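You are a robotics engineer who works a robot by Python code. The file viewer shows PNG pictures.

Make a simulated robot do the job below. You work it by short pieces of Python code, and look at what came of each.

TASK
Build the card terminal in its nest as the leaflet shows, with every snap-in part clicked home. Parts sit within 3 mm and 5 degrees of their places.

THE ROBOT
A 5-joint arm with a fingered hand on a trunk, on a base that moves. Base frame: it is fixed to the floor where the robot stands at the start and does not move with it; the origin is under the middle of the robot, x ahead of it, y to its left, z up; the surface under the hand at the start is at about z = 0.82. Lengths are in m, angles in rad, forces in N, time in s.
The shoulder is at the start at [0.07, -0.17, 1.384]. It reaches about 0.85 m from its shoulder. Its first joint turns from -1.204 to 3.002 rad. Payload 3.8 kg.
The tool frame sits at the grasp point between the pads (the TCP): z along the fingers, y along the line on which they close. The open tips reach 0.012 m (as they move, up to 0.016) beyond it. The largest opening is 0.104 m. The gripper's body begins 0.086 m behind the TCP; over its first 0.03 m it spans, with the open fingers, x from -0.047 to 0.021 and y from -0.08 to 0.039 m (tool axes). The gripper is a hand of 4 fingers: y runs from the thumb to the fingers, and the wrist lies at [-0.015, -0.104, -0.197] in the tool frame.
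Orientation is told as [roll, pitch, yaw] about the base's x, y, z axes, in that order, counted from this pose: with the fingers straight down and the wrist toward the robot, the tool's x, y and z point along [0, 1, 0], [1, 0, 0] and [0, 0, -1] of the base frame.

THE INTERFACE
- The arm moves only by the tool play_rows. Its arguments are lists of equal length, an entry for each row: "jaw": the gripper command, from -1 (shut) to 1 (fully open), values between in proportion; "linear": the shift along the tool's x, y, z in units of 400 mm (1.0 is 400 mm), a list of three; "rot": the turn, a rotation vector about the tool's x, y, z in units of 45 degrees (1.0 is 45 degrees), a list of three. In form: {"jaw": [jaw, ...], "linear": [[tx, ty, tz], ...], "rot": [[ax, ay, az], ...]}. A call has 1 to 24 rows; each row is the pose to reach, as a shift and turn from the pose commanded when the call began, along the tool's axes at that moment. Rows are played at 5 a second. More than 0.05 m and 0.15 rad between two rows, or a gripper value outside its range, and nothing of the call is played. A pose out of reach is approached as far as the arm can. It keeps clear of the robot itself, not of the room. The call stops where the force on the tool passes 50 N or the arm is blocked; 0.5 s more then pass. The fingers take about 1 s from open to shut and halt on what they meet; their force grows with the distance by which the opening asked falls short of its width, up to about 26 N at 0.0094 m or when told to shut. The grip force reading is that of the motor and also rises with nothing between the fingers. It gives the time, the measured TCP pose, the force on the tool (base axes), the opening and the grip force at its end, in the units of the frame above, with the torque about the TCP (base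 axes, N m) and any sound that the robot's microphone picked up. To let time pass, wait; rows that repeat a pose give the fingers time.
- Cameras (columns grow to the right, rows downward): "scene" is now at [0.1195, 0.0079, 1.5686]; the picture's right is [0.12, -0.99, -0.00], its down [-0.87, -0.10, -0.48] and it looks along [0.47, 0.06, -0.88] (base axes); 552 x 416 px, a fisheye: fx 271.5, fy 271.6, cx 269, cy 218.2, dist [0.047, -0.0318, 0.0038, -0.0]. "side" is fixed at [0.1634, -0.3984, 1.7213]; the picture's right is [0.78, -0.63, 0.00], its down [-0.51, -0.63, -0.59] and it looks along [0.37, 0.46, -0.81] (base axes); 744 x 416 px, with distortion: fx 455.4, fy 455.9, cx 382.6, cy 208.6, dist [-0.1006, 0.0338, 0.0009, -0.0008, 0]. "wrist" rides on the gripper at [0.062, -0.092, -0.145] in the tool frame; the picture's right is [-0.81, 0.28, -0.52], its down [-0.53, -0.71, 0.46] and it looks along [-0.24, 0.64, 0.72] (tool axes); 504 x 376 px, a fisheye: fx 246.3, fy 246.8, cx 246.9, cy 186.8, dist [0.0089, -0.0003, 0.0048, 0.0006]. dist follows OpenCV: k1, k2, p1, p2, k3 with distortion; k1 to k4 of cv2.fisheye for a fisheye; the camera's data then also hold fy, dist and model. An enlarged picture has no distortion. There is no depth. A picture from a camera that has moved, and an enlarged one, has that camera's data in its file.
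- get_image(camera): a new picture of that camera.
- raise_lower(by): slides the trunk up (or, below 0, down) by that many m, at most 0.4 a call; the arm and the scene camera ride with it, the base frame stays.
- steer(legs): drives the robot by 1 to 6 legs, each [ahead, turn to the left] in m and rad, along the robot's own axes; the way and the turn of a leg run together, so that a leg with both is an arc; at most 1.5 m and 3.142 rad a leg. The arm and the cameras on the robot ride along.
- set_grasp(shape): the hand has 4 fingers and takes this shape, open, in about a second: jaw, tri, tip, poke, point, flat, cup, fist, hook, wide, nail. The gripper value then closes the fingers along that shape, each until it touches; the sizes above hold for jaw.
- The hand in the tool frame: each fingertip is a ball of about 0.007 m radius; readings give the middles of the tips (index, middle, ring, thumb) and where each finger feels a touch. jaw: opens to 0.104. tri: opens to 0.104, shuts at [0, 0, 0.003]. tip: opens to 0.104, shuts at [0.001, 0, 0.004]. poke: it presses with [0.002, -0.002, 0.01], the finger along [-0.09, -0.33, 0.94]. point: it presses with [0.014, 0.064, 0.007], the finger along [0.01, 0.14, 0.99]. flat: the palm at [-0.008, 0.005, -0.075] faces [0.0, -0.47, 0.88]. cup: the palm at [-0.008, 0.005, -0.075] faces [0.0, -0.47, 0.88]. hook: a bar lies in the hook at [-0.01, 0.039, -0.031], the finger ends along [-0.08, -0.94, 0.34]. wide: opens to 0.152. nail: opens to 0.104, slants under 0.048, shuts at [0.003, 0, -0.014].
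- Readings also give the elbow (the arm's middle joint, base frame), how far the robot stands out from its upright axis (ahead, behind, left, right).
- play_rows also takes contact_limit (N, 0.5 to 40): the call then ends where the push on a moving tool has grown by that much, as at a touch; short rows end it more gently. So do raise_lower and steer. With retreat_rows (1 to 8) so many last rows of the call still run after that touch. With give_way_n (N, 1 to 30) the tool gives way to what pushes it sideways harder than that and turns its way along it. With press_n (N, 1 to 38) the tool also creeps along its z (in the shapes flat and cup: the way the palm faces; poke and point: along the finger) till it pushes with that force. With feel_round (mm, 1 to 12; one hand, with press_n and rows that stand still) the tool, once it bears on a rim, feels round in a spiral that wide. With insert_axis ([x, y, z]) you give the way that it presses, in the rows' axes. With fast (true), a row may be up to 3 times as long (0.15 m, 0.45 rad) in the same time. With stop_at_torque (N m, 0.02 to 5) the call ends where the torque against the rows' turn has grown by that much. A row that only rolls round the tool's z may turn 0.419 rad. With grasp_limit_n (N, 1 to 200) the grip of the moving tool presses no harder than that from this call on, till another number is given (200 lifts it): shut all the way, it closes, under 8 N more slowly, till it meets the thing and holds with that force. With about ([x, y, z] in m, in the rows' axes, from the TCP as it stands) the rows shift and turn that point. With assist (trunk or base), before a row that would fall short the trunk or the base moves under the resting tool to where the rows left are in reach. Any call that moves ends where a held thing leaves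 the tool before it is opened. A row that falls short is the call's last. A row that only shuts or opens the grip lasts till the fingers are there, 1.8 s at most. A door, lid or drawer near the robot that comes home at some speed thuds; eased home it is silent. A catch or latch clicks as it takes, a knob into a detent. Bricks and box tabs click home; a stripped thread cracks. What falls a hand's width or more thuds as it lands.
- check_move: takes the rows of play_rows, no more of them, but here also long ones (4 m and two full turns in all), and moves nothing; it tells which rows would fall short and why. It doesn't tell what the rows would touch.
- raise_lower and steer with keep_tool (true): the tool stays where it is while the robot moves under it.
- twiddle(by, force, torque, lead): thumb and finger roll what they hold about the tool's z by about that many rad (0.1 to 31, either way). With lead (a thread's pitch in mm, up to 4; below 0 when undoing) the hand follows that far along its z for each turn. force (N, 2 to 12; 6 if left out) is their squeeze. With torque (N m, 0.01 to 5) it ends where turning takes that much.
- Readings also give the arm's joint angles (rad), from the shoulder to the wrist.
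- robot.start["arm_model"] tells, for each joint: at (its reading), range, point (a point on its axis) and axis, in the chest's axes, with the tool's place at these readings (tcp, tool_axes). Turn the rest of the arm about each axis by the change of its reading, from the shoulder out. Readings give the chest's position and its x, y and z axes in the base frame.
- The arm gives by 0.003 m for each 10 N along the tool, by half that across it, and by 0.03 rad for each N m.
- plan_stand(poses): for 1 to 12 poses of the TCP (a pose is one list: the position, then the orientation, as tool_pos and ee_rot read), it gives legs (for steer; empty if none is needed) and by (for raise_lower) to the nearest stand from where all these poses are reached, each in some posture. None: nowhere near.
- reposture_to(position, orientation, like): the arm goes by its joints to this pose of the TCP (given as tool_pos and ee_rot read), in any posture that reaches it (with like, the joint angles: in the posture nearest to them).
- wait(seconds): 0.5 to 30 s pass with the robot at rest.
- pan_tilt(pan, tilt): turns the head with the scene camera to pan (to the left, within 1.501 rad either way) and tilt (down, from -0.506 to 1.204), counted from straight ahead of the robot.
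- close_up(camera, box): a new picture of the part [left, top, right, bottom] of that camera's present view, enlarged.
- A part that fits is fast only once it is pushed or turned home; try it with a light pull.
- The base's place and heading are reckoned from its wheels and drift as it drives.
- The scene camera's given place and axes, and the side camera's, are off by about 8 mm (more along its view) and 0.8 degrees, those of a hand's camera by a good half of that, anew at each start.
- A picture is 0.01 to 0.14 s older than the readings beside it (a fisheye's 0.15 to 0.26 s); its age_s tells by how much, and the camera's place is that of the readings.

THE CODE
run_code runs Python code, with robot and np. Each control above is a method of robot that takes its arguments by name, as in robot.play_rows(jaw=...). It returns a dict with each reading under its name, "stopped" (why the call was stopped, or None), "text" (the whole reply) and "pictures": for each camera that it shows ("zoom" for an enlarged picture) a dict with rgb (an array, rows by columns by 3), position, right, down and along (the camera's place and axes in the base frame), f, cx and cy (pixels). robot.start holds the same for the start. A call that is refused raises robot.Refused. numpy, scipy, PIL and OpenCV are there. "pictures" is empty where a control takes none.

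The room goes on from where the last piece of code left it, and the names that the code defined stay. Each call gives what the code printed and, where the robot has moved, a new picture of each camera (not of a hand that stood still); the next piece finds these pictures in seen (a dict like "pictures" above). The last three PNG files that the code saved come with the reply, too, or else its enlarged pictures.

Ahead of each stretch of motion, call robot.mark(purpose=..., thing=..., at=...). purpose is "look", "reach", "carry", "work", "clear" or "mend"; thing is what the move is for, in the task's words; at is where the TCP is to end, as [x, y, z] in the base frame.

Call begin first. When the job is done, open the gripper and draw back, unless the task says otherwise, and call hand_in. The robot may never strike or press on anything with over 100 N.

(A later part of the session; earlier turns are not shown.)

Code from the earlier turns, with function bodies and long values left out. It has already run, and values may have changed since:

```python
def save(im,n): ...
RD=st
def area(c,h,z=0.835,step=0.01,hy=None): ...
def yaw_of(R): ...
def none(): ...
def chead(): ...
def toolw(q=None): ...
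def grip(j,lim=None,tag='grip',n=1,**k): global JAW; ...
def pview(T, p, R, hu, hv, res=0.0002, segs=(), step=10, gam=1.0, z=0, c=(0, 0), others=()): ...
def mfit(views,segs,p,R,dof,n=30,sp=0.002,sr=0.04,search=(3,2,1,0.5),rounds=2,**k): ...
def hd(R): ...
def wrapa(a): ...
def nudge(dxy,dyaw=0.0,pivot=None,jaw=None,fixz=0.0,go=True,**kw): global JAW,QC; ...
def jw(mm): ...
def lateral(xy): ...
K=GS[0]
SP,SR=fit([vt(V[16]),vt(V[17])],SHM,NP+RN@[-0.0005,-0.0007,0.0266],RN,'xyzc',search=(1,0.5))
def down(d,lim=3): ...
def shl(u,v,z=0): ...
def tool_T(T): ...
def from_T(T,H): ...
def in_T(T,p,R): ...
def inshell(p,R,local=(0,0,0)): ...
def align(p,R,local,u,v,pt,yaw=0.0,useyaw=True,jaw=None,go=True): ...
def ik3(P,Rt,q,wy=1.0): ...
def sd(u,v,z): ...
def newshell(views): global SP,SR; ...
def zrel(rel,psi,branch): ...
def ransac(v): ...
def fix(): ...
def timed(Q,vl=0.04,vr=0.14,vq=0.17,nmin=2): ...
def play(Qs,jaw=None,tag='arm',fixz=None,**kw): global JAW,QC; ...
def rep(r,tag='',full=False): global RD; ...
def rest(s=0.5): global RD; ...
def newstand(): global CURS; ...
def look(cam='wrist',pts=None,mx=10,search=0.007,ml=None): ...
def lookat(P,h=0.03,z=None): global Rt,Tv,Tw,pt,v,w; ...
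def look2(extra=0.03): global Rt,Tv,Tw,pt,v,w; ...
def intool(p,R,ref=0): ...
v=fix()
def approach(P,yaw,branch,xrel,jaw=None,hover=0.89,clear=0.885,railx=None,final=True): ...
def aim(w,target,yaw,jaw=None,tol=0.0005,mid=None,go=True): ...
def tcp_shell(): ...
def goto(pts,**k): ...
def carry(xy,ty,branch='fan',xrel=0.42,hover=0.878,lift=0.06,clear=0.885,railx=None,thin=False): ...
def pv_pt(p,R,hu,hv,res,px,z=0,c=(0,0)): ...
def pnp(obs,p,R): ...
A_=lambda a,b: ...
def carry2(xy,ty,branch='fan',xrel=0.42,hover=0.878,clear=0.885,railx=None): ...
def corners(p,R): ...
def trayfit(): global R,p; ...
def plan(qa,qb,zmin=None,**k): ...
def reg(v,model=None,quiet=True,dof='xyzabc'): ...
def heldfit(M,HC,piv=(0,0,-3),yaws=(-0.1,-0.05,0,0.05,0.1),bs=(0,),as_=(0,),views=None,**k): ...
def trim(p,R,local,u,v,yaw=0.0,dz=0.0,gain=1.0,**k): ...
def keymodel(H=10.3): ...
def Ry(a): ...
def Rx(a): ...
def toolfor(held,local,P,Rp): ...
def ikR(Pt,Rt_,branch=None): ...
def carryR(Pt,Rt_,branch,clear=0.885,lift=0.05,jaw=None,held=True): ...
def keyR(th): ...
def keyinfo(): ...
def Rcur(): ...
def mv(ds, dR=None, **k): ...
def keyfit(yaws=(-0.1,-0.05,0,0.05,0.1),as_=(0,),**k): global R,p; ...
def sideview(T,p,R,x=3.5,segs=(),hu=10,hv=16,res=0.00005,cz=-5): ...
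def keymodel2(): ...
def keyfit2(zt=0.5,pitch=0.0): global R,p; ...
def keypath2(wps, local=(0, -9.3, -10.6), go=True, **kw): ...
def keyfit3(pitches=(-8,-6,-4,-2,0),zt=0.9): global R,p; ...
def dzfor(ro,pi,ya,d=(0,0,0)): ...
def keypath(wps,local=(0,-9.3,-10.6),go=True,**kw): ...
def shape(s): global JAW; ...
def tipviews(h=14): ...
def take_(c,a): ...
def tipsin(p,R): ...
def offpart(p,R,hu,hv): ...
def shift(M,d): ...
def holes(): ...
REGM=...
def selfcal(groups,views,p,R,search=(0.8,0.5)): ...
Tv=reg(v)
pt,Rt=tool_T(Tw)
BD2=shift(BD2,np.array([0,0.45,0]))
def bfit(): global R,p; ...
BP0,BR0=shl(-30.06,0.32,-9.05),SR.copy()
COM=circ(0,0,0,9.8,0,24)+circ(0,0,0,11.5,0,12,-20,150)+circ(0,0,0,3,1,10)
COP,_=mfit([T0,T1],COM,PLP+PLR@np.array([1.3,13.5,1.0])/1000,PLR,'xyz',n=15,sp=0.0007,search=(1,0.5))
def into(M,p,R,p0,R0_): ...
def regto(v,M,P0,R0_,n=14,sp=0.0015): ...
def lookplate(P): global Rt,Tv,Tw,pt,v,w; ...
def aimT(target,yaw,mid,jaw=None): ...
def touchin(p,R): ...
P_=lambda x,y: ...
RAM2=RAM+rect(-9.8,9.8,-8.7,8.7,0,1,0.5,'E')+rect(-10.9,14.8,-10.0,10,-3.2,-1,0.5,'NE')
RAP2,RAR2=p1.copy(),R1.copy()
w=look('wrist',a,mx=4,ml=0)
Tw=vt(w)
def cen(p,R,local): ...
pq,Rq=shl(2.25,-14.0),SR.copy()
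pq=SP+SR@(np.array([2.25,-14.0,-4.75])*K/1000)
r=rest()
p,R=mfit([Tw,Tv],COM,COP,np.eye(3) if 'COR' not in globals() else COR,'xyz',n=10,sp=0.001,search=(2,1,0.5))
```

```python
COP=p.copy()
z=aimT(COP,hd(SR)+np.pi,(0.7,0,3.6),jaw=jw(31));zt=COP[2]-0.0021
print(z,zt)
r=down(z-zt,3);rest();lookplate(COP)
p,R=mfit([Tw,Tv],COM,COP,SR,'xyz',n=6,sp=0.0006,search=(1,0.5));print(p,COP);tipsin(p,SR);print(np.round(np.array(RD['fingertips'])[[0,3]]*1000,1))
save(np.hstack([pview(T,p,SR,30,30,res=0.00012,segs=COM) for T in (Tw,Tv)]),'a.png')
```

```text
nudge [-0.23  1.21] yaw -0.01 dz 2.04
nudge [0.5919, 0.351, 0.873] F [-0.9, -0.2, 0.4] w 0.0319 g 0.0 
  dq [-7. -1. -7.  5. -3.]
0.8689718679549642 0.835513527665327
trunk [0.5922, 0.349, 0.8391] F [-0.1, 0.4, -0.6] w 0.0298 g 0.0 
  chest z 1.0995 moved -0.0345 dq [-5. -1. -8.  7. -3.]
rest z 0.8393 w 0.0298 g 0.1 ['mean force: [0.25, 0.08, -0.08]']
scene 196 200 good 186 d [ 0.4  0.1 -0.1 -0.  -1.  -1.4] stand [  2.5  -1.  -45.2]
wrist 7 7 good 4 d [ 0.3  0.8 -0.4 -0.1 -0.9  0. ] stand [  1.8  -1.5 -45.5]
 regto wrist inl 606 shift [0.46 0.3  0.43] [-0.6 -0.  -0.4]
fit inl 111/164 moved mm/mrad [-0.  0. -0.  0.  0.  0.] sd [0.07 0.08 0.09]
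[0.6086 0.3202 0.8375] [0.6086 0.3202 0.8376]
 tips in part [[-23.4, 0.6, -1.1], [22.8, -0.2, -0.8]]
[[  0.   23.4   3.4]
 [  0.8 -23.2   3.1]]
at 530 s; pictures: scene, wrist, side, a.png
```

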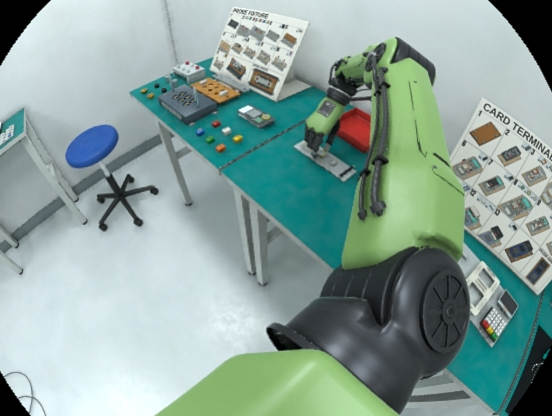

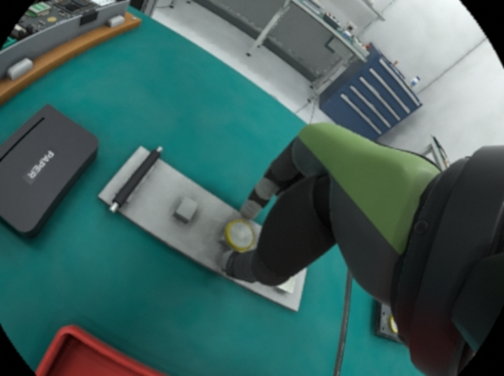

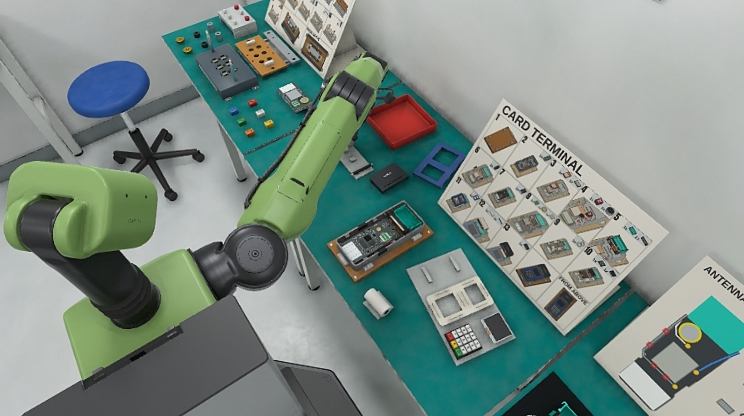

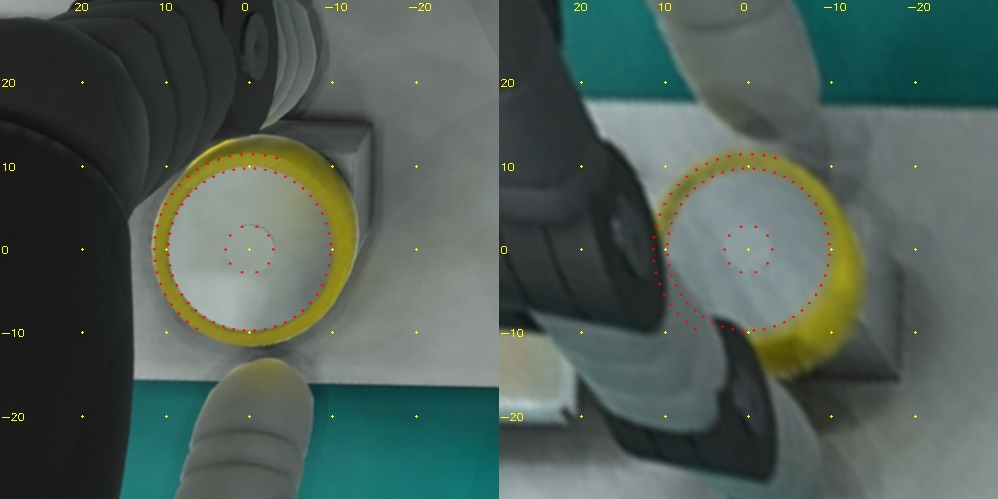

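```python
mv([(0.2,0,-1.3)])
grip(-1,7);rest();lookplate(COP)
p,R=mfit([Tw,Tv],COM,COP,SR,'xyzab',n=10,sp=0.0006,search=(1,0.5));print(p,COP);tipsin(p,R);touchin(p,R);inshell(p,R)
save(np.hstack([pview(T,p,R,30,30,res=0.00012,segs=COM) for T in (Tw,Tv)]),'a.png')
```

```text
tilt max 0.1 1 rows
path [0.5927, 0.3505, 0.8391] F [-0.6, 0.7, 0.2] w 0.0298 g 0.1 
  dq [-5. -0. -9.  7. -3.] chest z 1.0996
grip [0.5928, 0.3504, 0.839] F [0.5, 0.5, 0.3] w 0.0201 g 6.2 | mean force: [0.14, 0.02, 0.27] | touch: [[0.0006, 0.0114, 0.0045], -, -, [0.0011, -0.012, 0.0034]]
  tips [[0.1, 17.6, 4.3], [-8.4, -3.8, -52.9], [-24.3, -6.0, -61.2], [0.4, -18.1, 3.1]]
rest z 0.8391 w 0.0202 g 7.1 ['mean force: [-0.17, -0.09, 0.03]', 'touch: [[0.0007, 0.0113, 0.0039], -, -, [0.0008, -0.0117, 0.003]]']
scene 196 200 good 188 d [ 0.5  0.1 -0.1 -0.  -1.  -1.4] stand [  2.5  -1.  -45.1]
wrist 7 7 good 4 d [-0.8  1.3  0.4 -0.   0.2  0.2] stand [  2.5  -0.8 -46.2]
 regto wrist inl 632 shift [0.46 0.33 0.53] [-0.6  0.1 -0.1]
fit inl 101/164 moved mm/mrad [-0.   -0.    0.   -0.09 -0.29  0.  ] sd [ 0.08  0.08  0.09 11.51 11.35]
[0.6094 0.32   0.8376] [0.6086 0.3202 0.8376]
 tips in part [[-18.1, 0.7, -3.1], [17.3, 0.4, -2.4]]
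 touches in part [[-11.9, 0.1, -2.8], None, None, [10.9, -0.0, -2.2]]
 in shell [ 80.99 283.02 -20.45] yaw -0.00 slope u,v 0.8 1.8 deg
at 532 s; pictures: scene, wrist, side, a.png
```

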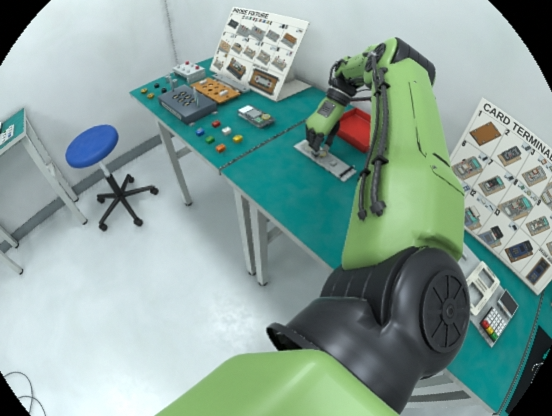

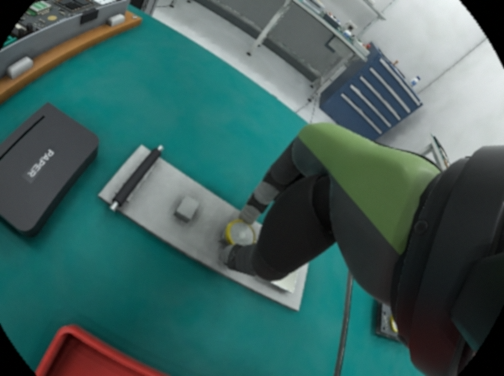

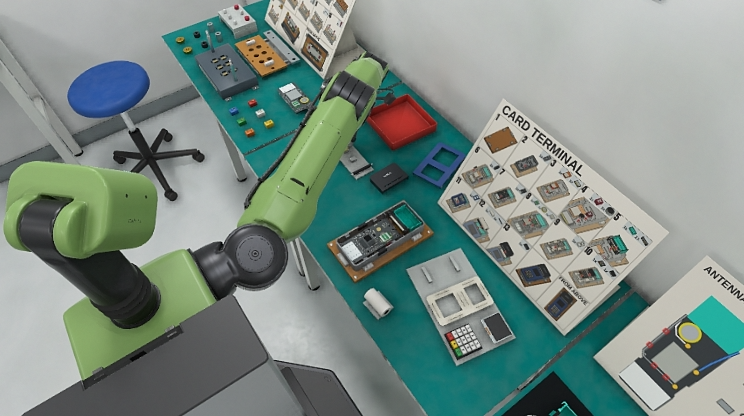

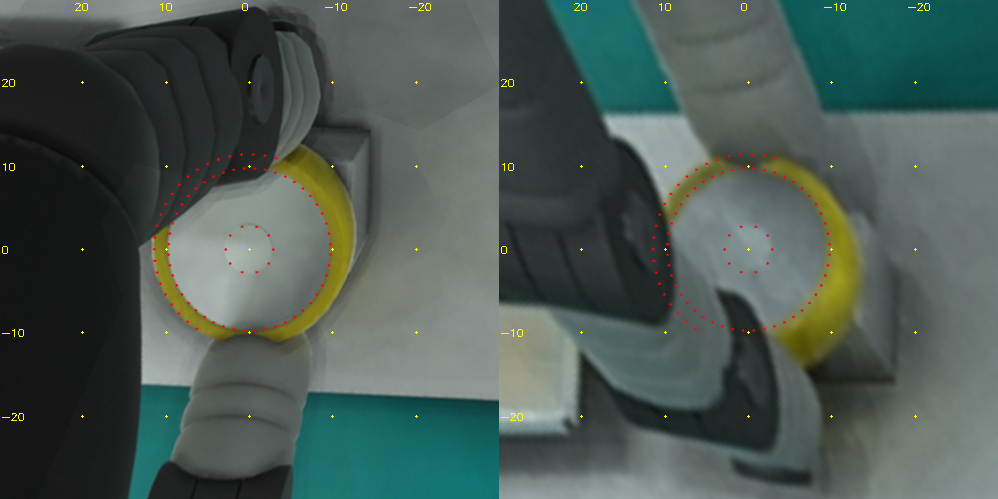

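```python
HC=in_T(Tw,p,R);offpart(COP,np.eye(3),0.02,0.02)
tg=shl(4.0,13.2)
robot.mark(purpose='carry',thing='coin cell',at=[float(tg[0]),float(tg[1]),float(SP[2]+0.003)])
carry(tg,hd(SR)+np.pi,'fan',0.415,hover=0.876,lift=0.045,clear=0.885)
look2()
p0,R0h=from_T(Tw,HC)
p,R=mfit([Tw,Tv],COM,p0,R0h,'xyzab',n=12,sp=0.0006,search=(1.5,1,0.5));inshell(p,R);tipsin(p,R);HC=in_T(Tw,p,R)
A=np.hstack([pview(T,p,R,22,30,res=0.00012,segs=COM) for T in (Tw,Tv)])
B=np.hstack([pview(T,SP,SR,28,30,res=0.00012,z=-7.5,c=(4,0),step=5) for T in (Tw,Tv)])
save(np.vstack([A,B]),'a.png')
```

```text
trunk [0.5936, 0.3485, 0.952] F [0.0, 0.6, -0.9] w 0.0202 g 6.7 | touch: [[0.0004, 0.0124, 0.0044], -, -, [0.0004, -0.0122, 0.0041]]
  chest z 1.2117 moved 0.1121 dq [ -3.  -0. -14.  16.  -1.]
rest z 0.952 w 0.0212 g 7.5 ['mean force: [0.52, 0.68, -0.07]', 'touch: [[0.0004, 0.0111, 0.0048], -, -, [0.0016, -0.012, 0.0028]]']
drive -0.278 turn 0.000 lat -0.001
steer [0.5899, 0.0741, 0.9524] F [-0.2, -0.1, 0.6] w 0.0214 g 6.6 | touch: [[-0.0004, 0.0121, 0.0038], -, -, [0.0005, -0.0119, 0.0025]]
  odo [0.051, -0.3332, 1.569] chest [0.0519, -0.3352, 1.2111] q [-1.093, 2.119, 0.0, 0.829, 0.0, 1.525, 0.714]
rest z 0.9523 w 0.022 g 6.8 ['mean force: [-0.29, 0.01, -0.1]', 'touch: [[0.0, 0.0119, 0.004], -, -, [0.0011, -0.0129, 0.003]]']
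fix 108 100 111 good 101 stand [  4.4   5.5 -46.7] chest [ 0.0401 -0.334   1.2128] heading 87.2
5 rows; min [ 0.4098 -0.5275 -0.3293] max [ 0.4143 -0.457  -0.2686] tilt 0.0
goal rel [ 0.4098 -0.457 ] psi 89.7 [-1.0708  2.1337  1.2236  1.1393  0.7392] z 0.883 zmin 0.883 slope [ 1.4204 -0.4103]
arm [0.5119, 0.07, 0.8827] F [0.8, -0.3, 0.1] w 0.0233 g 7.2 | touch: [[-0.0008, 0.0109, 0.0032], -, -, [0.0017, -0.0133, 0.0028]]
  dq [ -4.  -1. -13.  15.  -2.] chest z 1.2128
rest z 0.8828 w 0.0233 g 7.2 ['mean force: [0.12, -0.19, -0.13]', 'touch: [[0.0002, 0.0108, 0.0037], -, -, [0.0023, -0.0132, 0.003]]']
scene 100 97 good 87 d [ 0.8 -0.1  0.  -0.  -0.4 -0.6] stand [  4.6   5.7 -46.4]
wrist 6 4 good 3 d [ 1.2 -0.4  1.1  0.3  0.9  1.2] stand [  4.    6.6 -44.9]
 reg wrist inl 507 shift [ 0.49  2.36 -2.41] [-0.   0.  -0.9]
 reg scene inl 682 shift [ 0.28  0.47 -0.01] [ 0.   0.1 -1.2]
 tips in shell [[-11.3, 11.3, 22.4], [23.6, 11.2, 22.4]] tool yaw -179.76
fit inl 86/164 moved mm/mrad [-0.    0.02 -0.02  0.57  1.14  0.  ] sd [ 0.09  0.1   0.14 15.24 13.88]
 in shell [ 6.23 10.31 24.45] yaw 0.28 slope u,v -0.3 1.5 deg
 tips in part [[-17.5, 1.0, -2.2], [17.4, 0.8, -2.0]]
at 540 s; pictures: scene, wrist, side, a.png
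```

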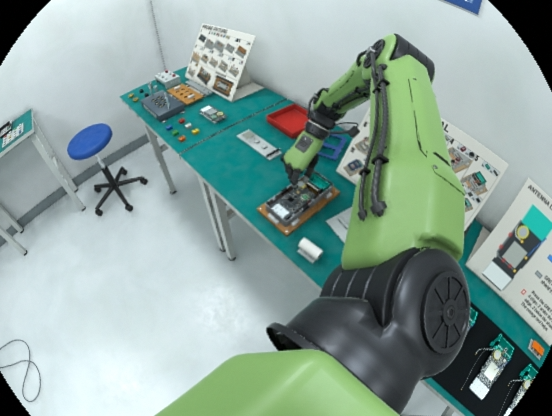

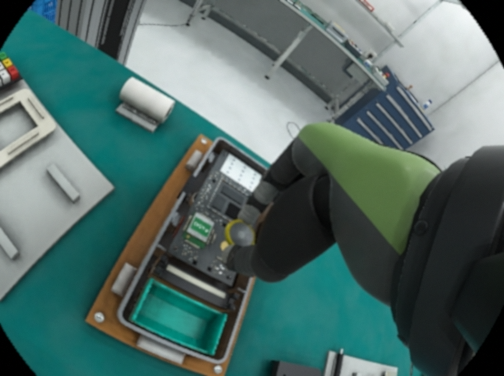

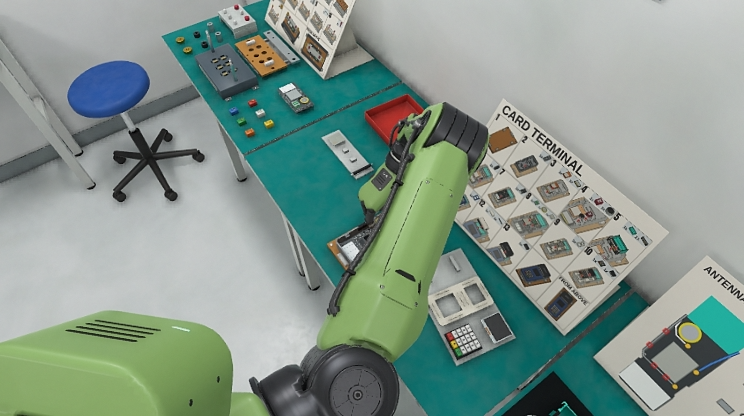

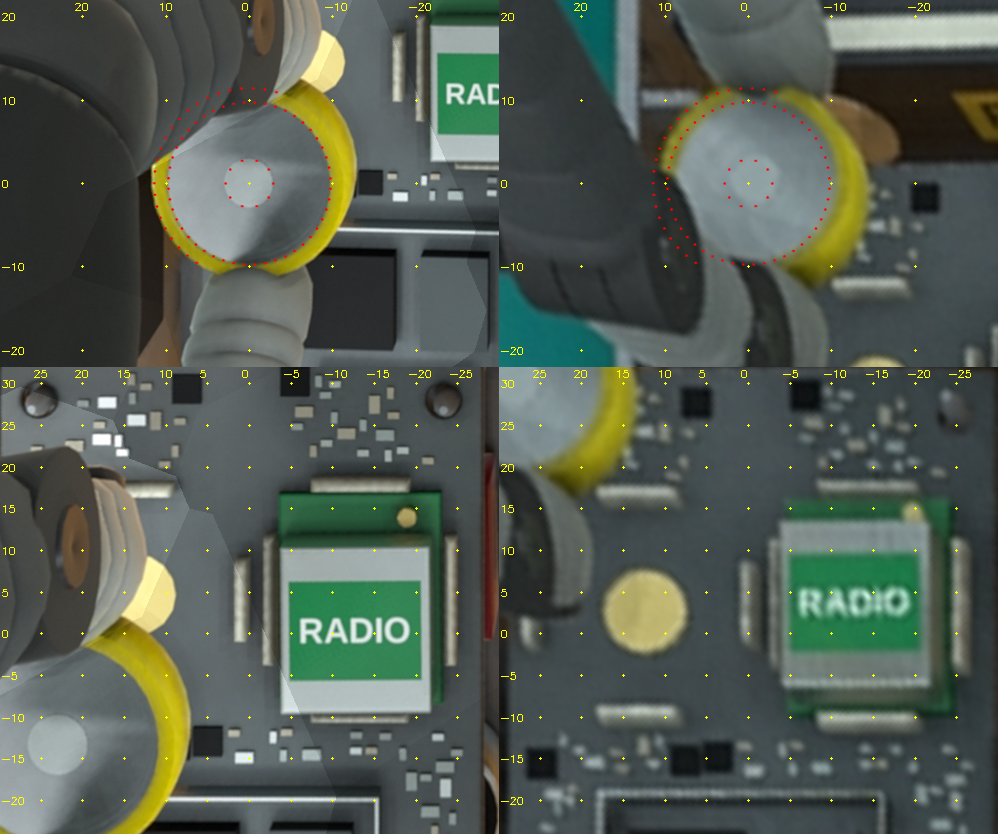

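```python
print(len(BD2),len(REGM))
Tw2=regto(w,BD2,BP0,BR0);Tv2=regto(v,BD2,BP0,BR0)
save(np.hstack([pview(T,BP0,BR0,68,34,res=0.00016,segs=BD2,step=10) for T in (Tw2,Tv2)]),'a.png')
```

```text
160 24
 regto wrist inl 297 shift [ 0.55  3.53 -2.57] [-0.1 -0.1 -2.3]
 regto scene inl 353 shift [ 0.69  0.76 -0.29] [ 0.   0.1 -1.3]
at 540 s; pictures: a.png
```

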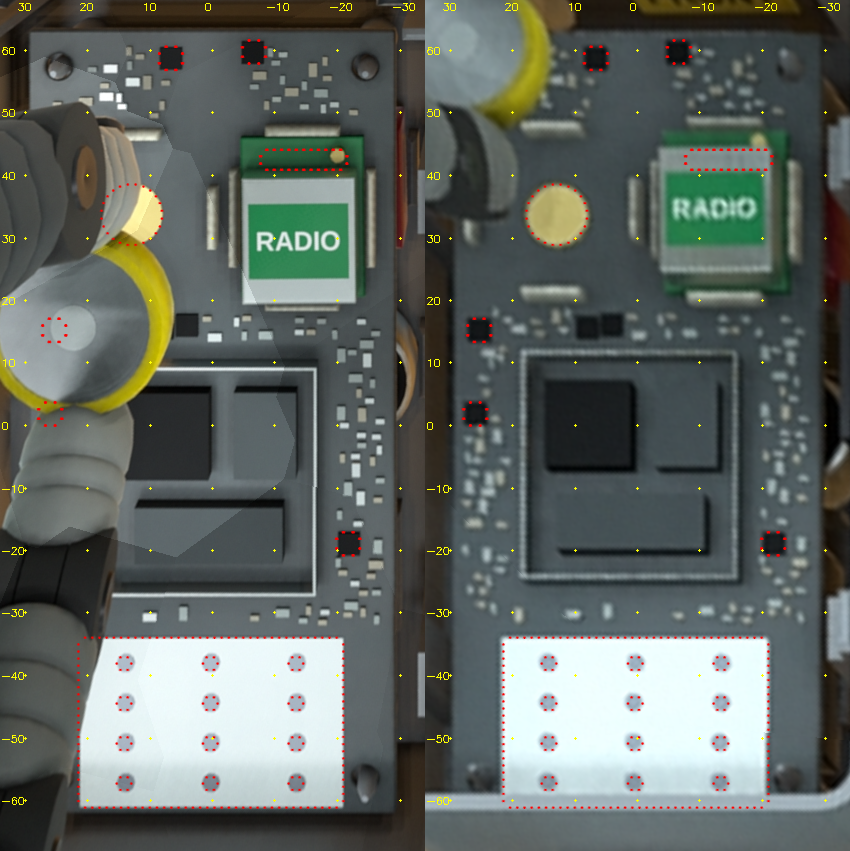

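```python
BD3=[s for s in BD2 if not (s[0][0]>38 and s[0][0]<46 and s[0][1]<-5)]
def lookb(extra=0.03,M=None):
    global w,v,Tw,Tv,pt,Rt
    M=BD3 if M is None else M
    p=toolw()[0];v=look('scene',area(SP,0.1,hy=0.04,z=0.86,step=0.02),mx=4,ml=4)
    w=look('wrist',np.vstack([area(p,extra,z=p[2]-0.005),area(BP0,0.065,hy=0.03,z=0.85,step=0.015)]),mx=14,ml=3);Tw=regto(w,M,BP0,BR0);Tv=regto(v,M,BP0,BR0);pt,Rt=tool_T(Tw)
    tp=np.array(RD['fingertips'])[[0,3]];print(' tips in shell',np.round((pt+tp@Rt.T-SP)@SR/K*1000,1).tolist(),'tool yaw %.2f'%np.degrees(wrapa(yaw_of(Rt)-hd(SR))))
Tw,Tv=Tw2,Tv2;pt,Rt=tool_T(Tw)
p0,R0h=from_T(Tw,HC)
p,R=mfit([Tw,Tv],COM,p0,R0h,'xyzab',n=12,sp=0.0006,search=(1.5,1,0.5));b=inshell(p,R);tipsin(p,R);HC=in_T(Tw,p,R)
CT=(BP0+BR0@(np.array([33.8,12.85,0])*K/1000)-SP)@SR/K*1000;print(CT)
h=align(p,R,(0,0,0),CT[0],CT[1],pt,useyaw=False)
r=down((h-5.5)/1000,3);rest();lookb()
p0,R0h=from_T(Tw,HC)
p,R=mfit([Tw,Tv],COM,p0,R0h,'xyzab',n=12,sp=0.0006,search=(1.5,1,0.5));b=inshell(p,R);tipsin(p,R);HC=in_T(Tw,p,R)
A=np.hstack([pview(T,p,R,22,30,res=0.00012,segs=COM) for T in (Tw,Tv)])
B=np.hstack([pview(T,SP,SR,28,30,res=0.00012,z=-7.5,c=(4,8),step=5) for T in (Tw,Tv)])
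save(np.vstack([A,B]),'a.png')
```

```text
fit inl 126/164 moved mm/mrad [ 0.01  0.   -0.    0.85  1.54  0.  ] sd [ 0.07  0.08  0.1  13.32 12.09]
 in shell [ 6.28  9.09 24.79] yaw 0.35 slope u,v -0.0 1.5 deg
 tips in part [[-17.6, 1.1, -2.3], [17.3, 0.9, -2.2]]
[ 3.74 13.17 -9.05]
nudge [-2.32  4.22] yaw 0.00 dz 4.87
nudge [0.5091, 0.0747, 0.8881] F [0.2, 0.2, 0.6] w 0.0233 g 7.5 | touch: [[-0.0002, 0.0108, 0.0028], -, -, [0.0023, -0.0127, 0.0028]]
  dq [ -5.  -2. -13.  16.  -2.]
 height in shell now 29.61
trunk [0.5086, 0.0742, 0.8643] F [0.4, 0.0, -0.3] w 0.023 g 6.5 | touch: [[-0.0003, 0.0118, 0.0035], -, -, [0.0006, -0.0135, 0.0041]]
  chest z 1.1881 moved -0.0247 dq [ -6.  -0. -11.  11.  -4.]
rest z 0.8643 w 0.023 g 6.8 ['mean force: [0.09, -0.14, 0.01]', 'touch: [[0.0002, 0.0112, 0.0022], -, -, [0.0013, -0.0127, 0.0034]]']
scene 109 108 good 100 d [ 0.8 -0.   0.  -0.  -0.6 -0.9] stand [  4.4   5.7 -46.8]
wrist 3 2 good 2 d [ 0.7  0.5  1.7  0.4 -0.7  0.1] stand [  3.8   5.8 -47.4]
 regto wrist inl 284 shift [ 0.35  0.99 -1.01] [-0. -0. -3.]
 regto scene inl 339 shift [0.16 0.29 0.25] [ 0.   0.1 -1.4]
 tips in shell [[-14.5, 13.7, 4.2], [20.4, 13.6, 4.3]] tool yaw -179.77
fit inl 114/164 moved mm/mrad [-0.01 -0.02  0.02  0.38 -1.67  0.  ] sd [ 0.08  0.08  0.11 12.52 12.44]
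 in shell [ 3.13 12.8   6.33] yaw 0.24 slope u,v 0.2 2.2 deg
 tips in part [[-17.6, 0.9, -2.1], [17.3, 0.7, -2.1]]
at 543 s; pictures: scene, wrist, side, a.png
```

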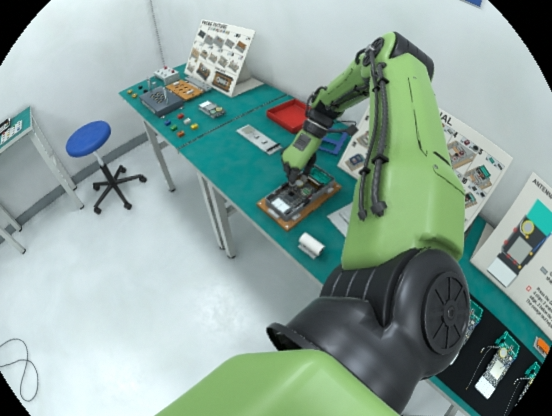

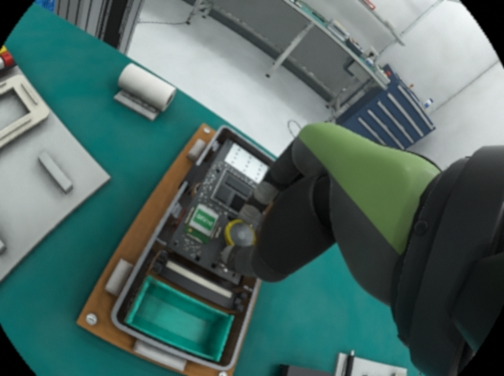

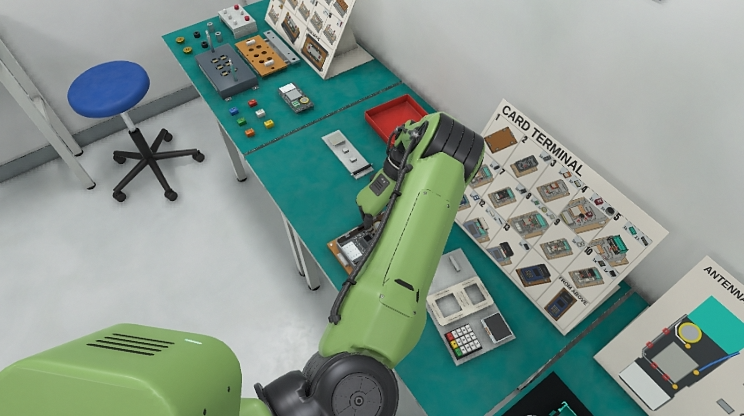

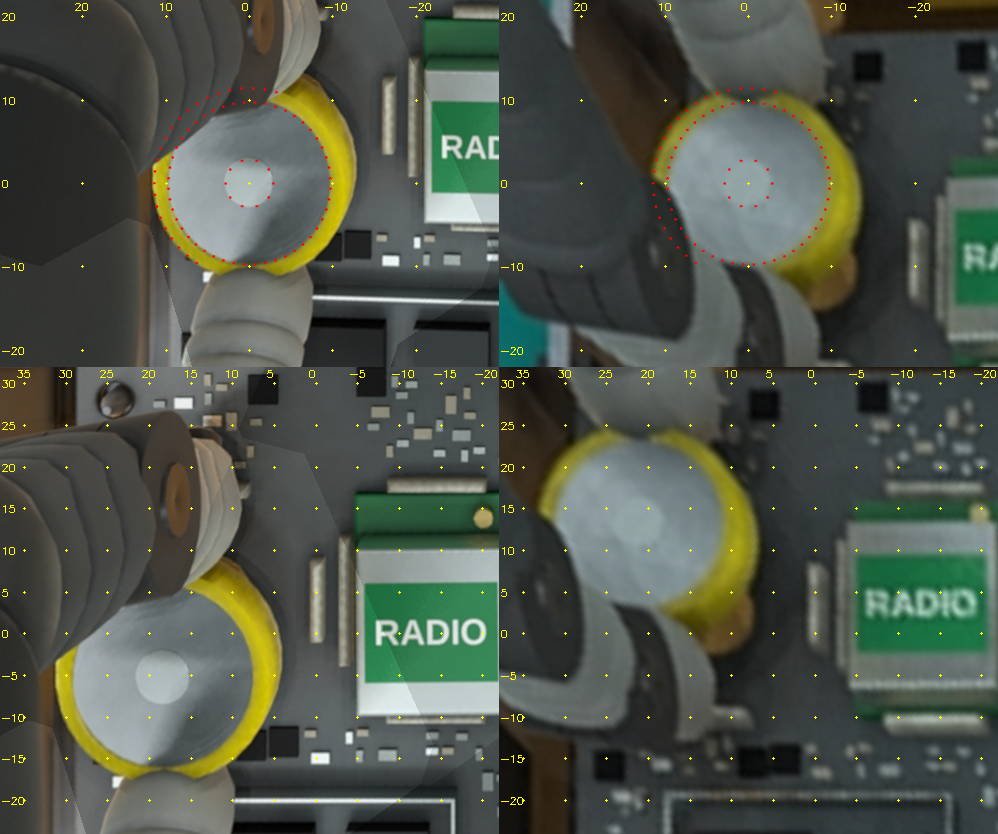

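```python
mv([(0.6,0.4,-2.0),(0.6,0.4,-4.4)],step=0.0015,contact_limit=2.2);rest();lookb()
p0,R0h=from_T(Tw,HC)
p,R=mfit([Tw,Tv],COM,p0,R0h,'xyzab',n=12,sp=0.0006,search=(1.5,1,0.5));b=inshell(p,R);tipsin(p,R);HC=in_T(Tw,p,R)
A=np.hstack([pview(T,p,R,22,30,res=0.00012,segs=COM) for T in (Tw,Tv)])
save(A,'a.png')
```

```text
tilt max 0.8 4 rows
path [0.511, 0.0749, 0.8601] F [0.3, -0.8, 0.3] w 0.023 g 7.3 | touch: [[0.0, 0.0121, 0.0031], -, -, [0.0019, -0.0131, 0.0031]]
  dq [  1.  -4. -17.  26.  -5.] chest z 1.1866
rest z 0.8599 w 0.023 g 6.7 ['mean force: [-0.03, 0.22, 0.05]', 'touch: [[-0.0008, 0.0108, 0.0032], -, -, [0.0007, -0.0133, 0.0026]]']
scene 109 109 good 95 d [ 0.9  0.3 -0.2 -0.  -0.5 -0.7] stand [  4.2   6.  -46.8]
wrist 2 3 good 2 d [-0.3 -0.1 -0.2  0.   0.8 -0.1] stand [  4.9   6.4 -46.6]
 regto wrist inl 147 shift [ 1.34  1.62 -1.31] [-0.  -0.1  0.1]
 regto scene inl 345 shift [ 0.69  0.92 -0.37] [ 0.   0.1 -1.5]
 tips in shell [[-13.1, 16.2, -0.1], [21.8, 16.1, 0.2]] tool yaw -179.79
fit inl 85/164 moved mm/mrad [-0.01  0.01 -0.01  2.63 -4.56  0.  ] sd [ 0.1   0.1   0.14 16.74 14.87]
 in shell [ 4.05 15.6   1.33] yaw 0.27 slope u,v 0.0 3.2 deg
 tips in part [[-17.2, 0.6, -1.4], [17.7, 0.4, -1.1]]
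at 544 s; pictures: scene, wrist, side, a.png
```

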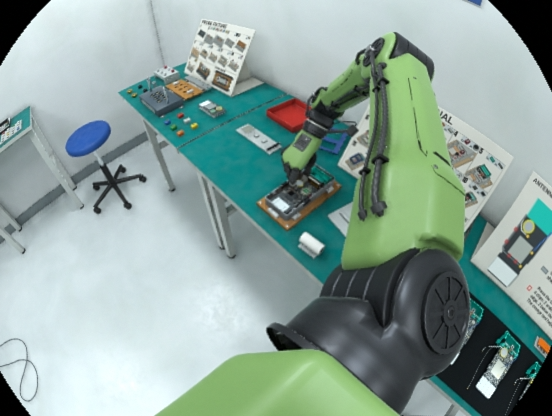

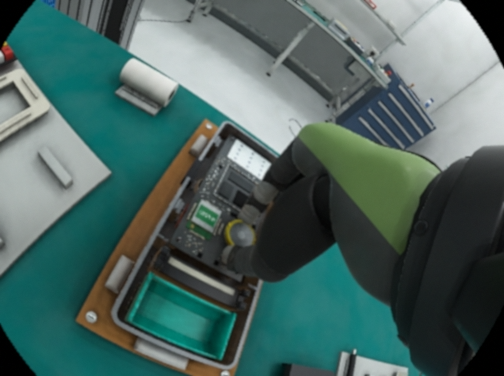

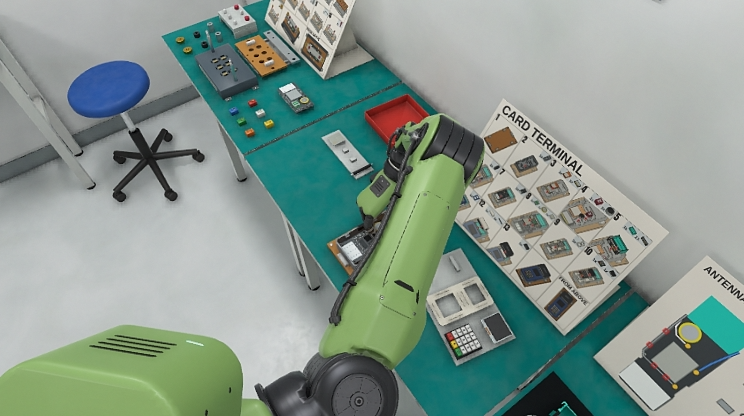

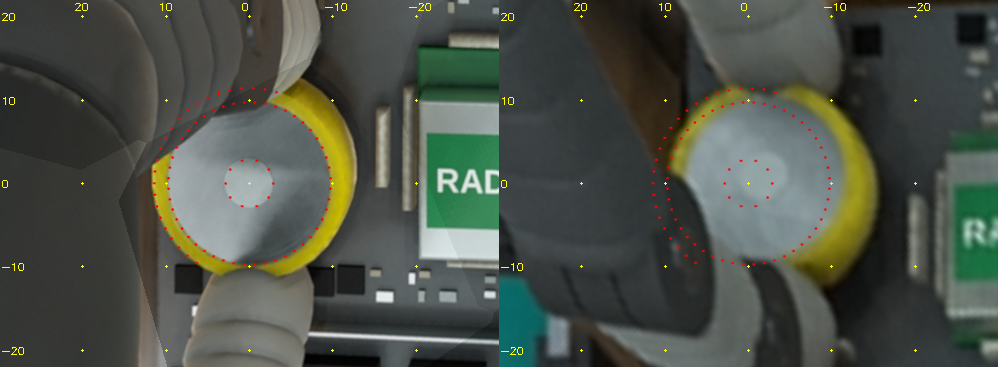

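```python
Tw=regto(w,BD3,BP0,BR0,n=50,sp=0.002);pt,Rt=tool_T(Tw)
p0,R0h=from_T(Tw,HC)
p,R=mfit([Tw,Tv],COM,p0,R0h,'xyzab',n=20,sp=0.0008,search=(1.5,1,0.5));b=inshell(p,R);tipsin(p,R);HC=in_T(Tw,p,R)
RAPs,RARs=mfit([Tw,Tv],RAM2,pq,Rq,'xyzc',n=15,sp=0.0006,sr=0.02,search=(1.5,1,0.5));inshell(RAPs,RARs)
A=np.hstack([pview(T,p,R,22,45,res=0.00014,segs=COM,c=(0,-12),others=[(RAM2,RAPs,RARs,(255,0,255)),(BD3,BP0,BR0,(0,255,255))]) for T in (Tw,Tv)])
save(A,'a.png')
```

```text
regto wrist inl 306 shift [ 1.25  3.81 -1.42] [-0.   0.   0.8]
fit inl 124/164 moved mm/mrad [-0.02 -0.03  0.02 -0.98 -1.26  0.  ] sd [ 0.08  0.08  0.11 12.6  12.84]
 in shell [ 4.36 13.21  1.84] yaw 0.23 slope u,v -0.4 2.2 deg
 tips in part [[-17.4, 0.8, -2.0], [17.5, 0.6, -1.4]]
fit inl 238/318 moved mm/mrad [ 0.    0.04 -0.01  0.    0.   -3.12] sd [0.05 0.06 0.07 7.39]
 in shell [  1.68 -14.38  -4.83] yaw 0.61 slope u,v 0.0 -0.0 deg
at 544 s; pictures: a.png
```

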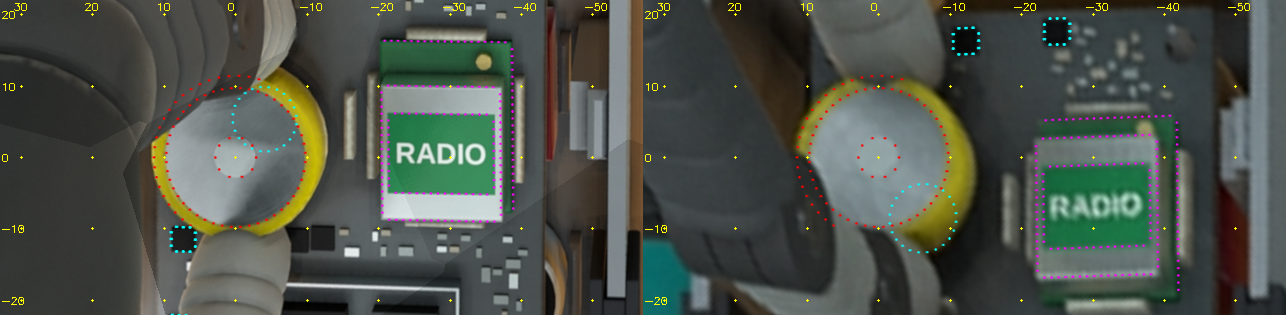

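```python
BD3=BD3+into(RAM2,RAPs,RARs,BP0,BR0)
def lookb(extra=0.03,M=None,need=300):
    global w,v,Tw,Tv,pt,Rt
    M=BD3 if M is None else M
    p=toolw()[0];v=look('scene',area(SP,0.1,hy=0.04,z=0.86,step=0.02),mx=4,ml=4)
    w=look('wrist',np.vstack([area(p,extra,z=p[2]-0.005),area(BP0,0.065,hy=0.03,z=0.85,step=0.015)]),mx=14,ml=3);Tw=regto(w,M,BP0,BR0,n=40,sp=0.002);Tv=regto(v,M,BP0,BR0);pt,Rt=tool_T(Tw)
    tp=np.array(RD['fingertips'])[[0,3]];print(' tips in shell',np.round((pt+tp@Rt.T-SP)@SR/K*1000,1).tolist(),'tool yaw %.2f'%np.degrees(wrapa(yaw_of(Rt)-hd(SR))))
mv([(-0.55,0,-0.2)])
grip(jw(27));rest();lookb()
pc=SP+SR@(np.array([3.74,13.17,-5.0])*K/1000)
p,R=mfit([Tw,Tv],COM,pc,SR,'xyzab',n=20,sp=0.0008,search=(1.5,1,0.5));b=inshell(p,R)
A=np.hstack([pview(T,SP,SR,28,30,res=0.00012,z=-7.5,c=(4,8),step=5,others=[(COM,p,R,(255,0,0))]) for T in (Tw,Tv)])
save(A,'a.png')
```

```text
tilt max 0.8 1 rows
path [0.5099, 0.0735, 0.8589] F [0.1, 0.3, 0.0] w 0.023 g 7.8 | touch: [[0.0, 0.0118, 0.0025], -, -, [0.0009, -0.013, 0.0032]]
  dq [  1.  -5. -14.  22.  -5.] chest z 1.1867
grip [0.5098, 0.0737, 0.8591] F [0.5, 0.1, -0.6] w 0.026 g 0.0 | mean force: [-0.1, 0.21, -0.02]
  tips [[0.8, 18.3, 4.4], [-8.1, -2.7, -59.2], [-25.1, -3.8, -65.5], [1.0, -20.7, 3.2]]
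rest z 0.8591 w 0.0259 g 0.0 ['mean force: [0.11, 0.38, -0.04]']
scene 110 108 good 99 d [ 0.7  0.2 -0.1 -0.  -0.6 -0.8] stand [  4.2   6.  -46.9]
wrist 3 2 good 2 d [ 0.2  0.   0.5 -0.  -0.2  0.2] stand [  4.    6.  -47.1]
 regto wrist inl 443 shift [ 0.51  1.03 -0.86] [-0.1 -0.1 -2. ]
 regto scene inl 432 shift [ 0.32  0.48 -0.04] [ 0.  -0.  -1.5]
 tips in shell [[-16.2, 13.7, -2.3], [22.5, 13.7, -1.0]] tool yaw -179.77
fit inl 59/164 moved mm/mrad [-0.01 -0.03  0.07  1.55 10.39  0.  ] sd [ 0.1   0.09  0.18 19.61 20.06]
 in shell [ 3.2  12.33 -1.76] yaw -0.34 slope u,v 2.5 13.1 deg
at 546 s; pictures: scene, wrist, side, a.png
```

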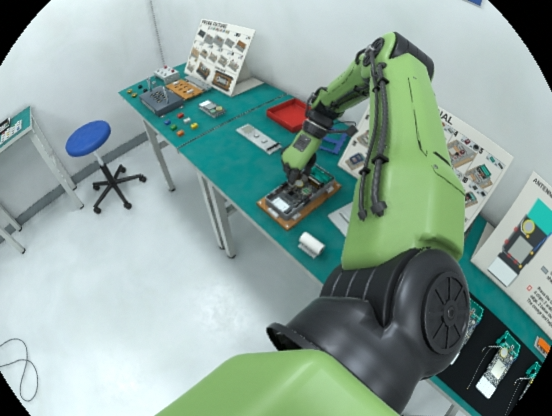

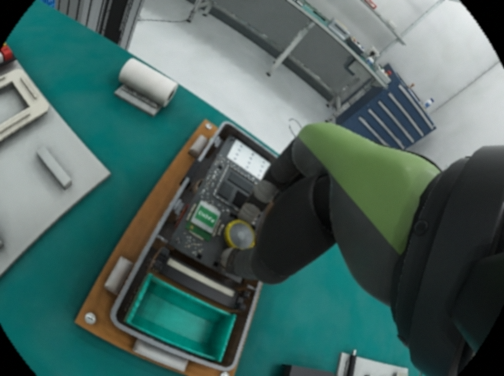

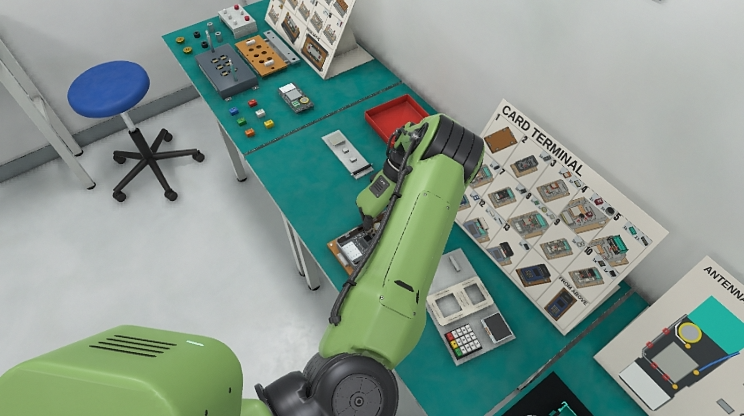

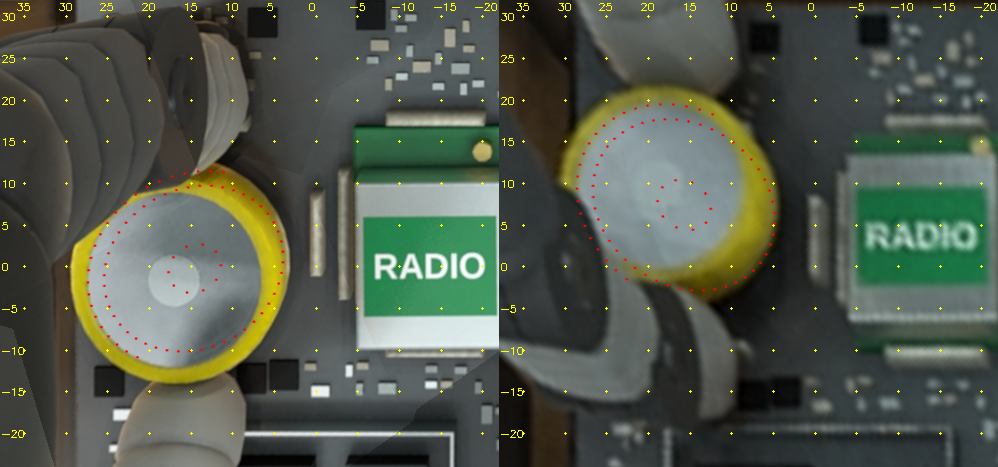

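```python
lookb()
p0,R0h=from_T(Tw,HC)
p,R=mfit([Tw,Tv],COM,p0,R0h,'xyzab',n=20,sp=0.0008,search=(1.5,1,0.5));b=inshell(p,R);tipsin(p,R)
A=np.hstack([pview(T,SP,SR,28,30,res=0.00012,z=-7.5,c=(4,8),step=5,others=[(COM,p,R,(255,0,0))]) for T in (Tw,Tv)])
save(A,'a.png');print(RD['text'])
```

```text
scene 69 107 good 92 d [ 0.8  0.1 -0.3  0.1 -0.7 -0.5] stand [  4.1   6.  -46.9]
wrist 3 2 good 2 d [ 0.3 -0.   0.5 -0.  -0.2  0.2] stand [  4.   6. -47.]
 regto wrist inl 447 shift [ 0.56  1.02 -0.81] [-0.1 -0.1 -1.7]
 regto scene inl 441 shift [ 0.73  0.97 -0.38] [ 0.   0.1 -1.5]
 tips in shell [[-16.2, 13.7, -2.3], [22.5, 13.7, -1.1]] tool yaw -179.78
fit inl 117/164 moved mm/mrad [-0.03  0.05 -0.08  2.73 -2.2   0.  ] sd [ 0.08  0.1   0.12 11.26 11.36]
 in shell [ 3.46 13.61  0.97] yaw 0.30 slope u,v -0.5 1.7 deg
 tips in part [[-19.6, 0.1, -3.5], [19.0, -0.1, -1.9]]
time: 546.0
tool_pos: [0.5098, 0.0737, 0.8591]
ee_rot: [-0.002, 0.002, 3.135]
ft_force: [0.6, 0.3, -0.3]
mean force: [0.11, 0.38, -0.04]
moment: [0.02, 0.01, -0.02]
gripper_width: 0.0259
grip_force: 0.0
shape: tip
fingertips: [[0.0008, 0.0183, 0.0044], [-0.0081, -0.0027, -0.0592], [-0.0251, -0.0038, -0.0655], [0.001, -0.0207, 0.0032]]
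joint angles: [-1.066, 2.14, 0.0, 1.22, 0.0, 1.141, 0.742]
elbow: [0.5069, -0.0947, 1.2454]
trunk travel left (down, up): [-0.64, 0.3]
robot x, y, heading: [0.051, -0.3331, 1.567]
stands out: [0.479, 0.272, 0.309, 0.624]
chest position: [0.0514, -0.3371, 1.1867]
chest axes: [[0.0028, 1.0, 0.0], [-1.0, 0.0028, 0.0003], [0.0003, 0.0, 1.0]]
head pan, tilt: [-0.75, 0.951]
at 546 s; pictures: a.png
```

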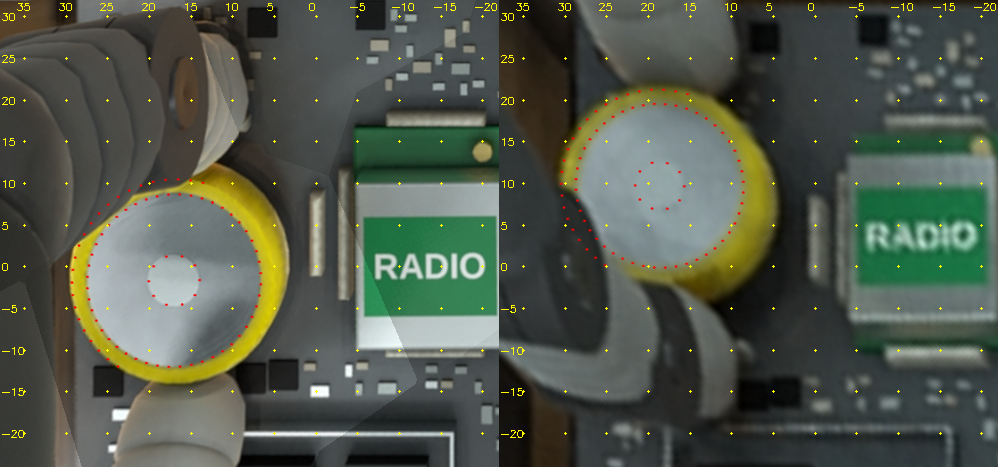

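```python
mv([(0.3,-0.35,0)],jaw=jw(32));rest();lookb()
p,R=mfit([Tw,Tv],COM,pc,SR,'xyzab',n=25,sp=0.001,search=(1.5,1,0.5));b=inshell(p,R)
A=np.hstack([pview(T,SP,SR,28,30,res=0.00012,z=-7.5,c=(4,8),step=5,others=[(COM,p,R,(255,0,0))]) for T in (Tw,Tv)])
save(A,'a.png')
```

```text
tilt max 0.7 1 rows
path [0.5099, 0.0736, 0.8591] F [0.0, -0.6, 0.2] w 0.031 g 0.2 | touch: [[0.004, 0.0227, 0.0095], -, -, -]
  dq [  1.  -4. -13.  20.  -4.] chest z 1.1867
rest z 0.8594 w 0.0309 g 0.1 ['mean force: [0.45, -0.22, 0.47]', 'touch: [[0.0025, 0.0243, 0.011], -, -, -]']
scene 108 109 good 92 d [ 0.8  0.2 -0.2 -0.  -0.5 -0.7] stand [  4.4   6.  -46.7]
wrist 3 2 good 2 d [ 0.3 -0.1  0.7 -0.2 -0.2  0.4] stand [  4.    5.9 -46.8]
 regto wrist inl 460 shift [-0.61  1.04 -0.93] [-0.1  0.  -1.6]
 regto scene inl 443 shift [ 0.18  1.38 -1.12] [ 0.1 -0.  -1.3]
 tips in shell [[-17.5, 14.5, -2.0], [26.4, 13.5, -0.8]] tool yaw -179.78
fit inl 130/164 moved mm/mrad [-0.01 -0.01 -0.    0.73 -0.62  0.  ] sd [ 0.07  0.08  0.11 11.88 11.97]
 in shell [ 3.85 13.36 -5.23] yaw 0.01 slope u,v -0.2 2.0 deg
at 547 s; pictures: scene, wrist, side, a.png
```

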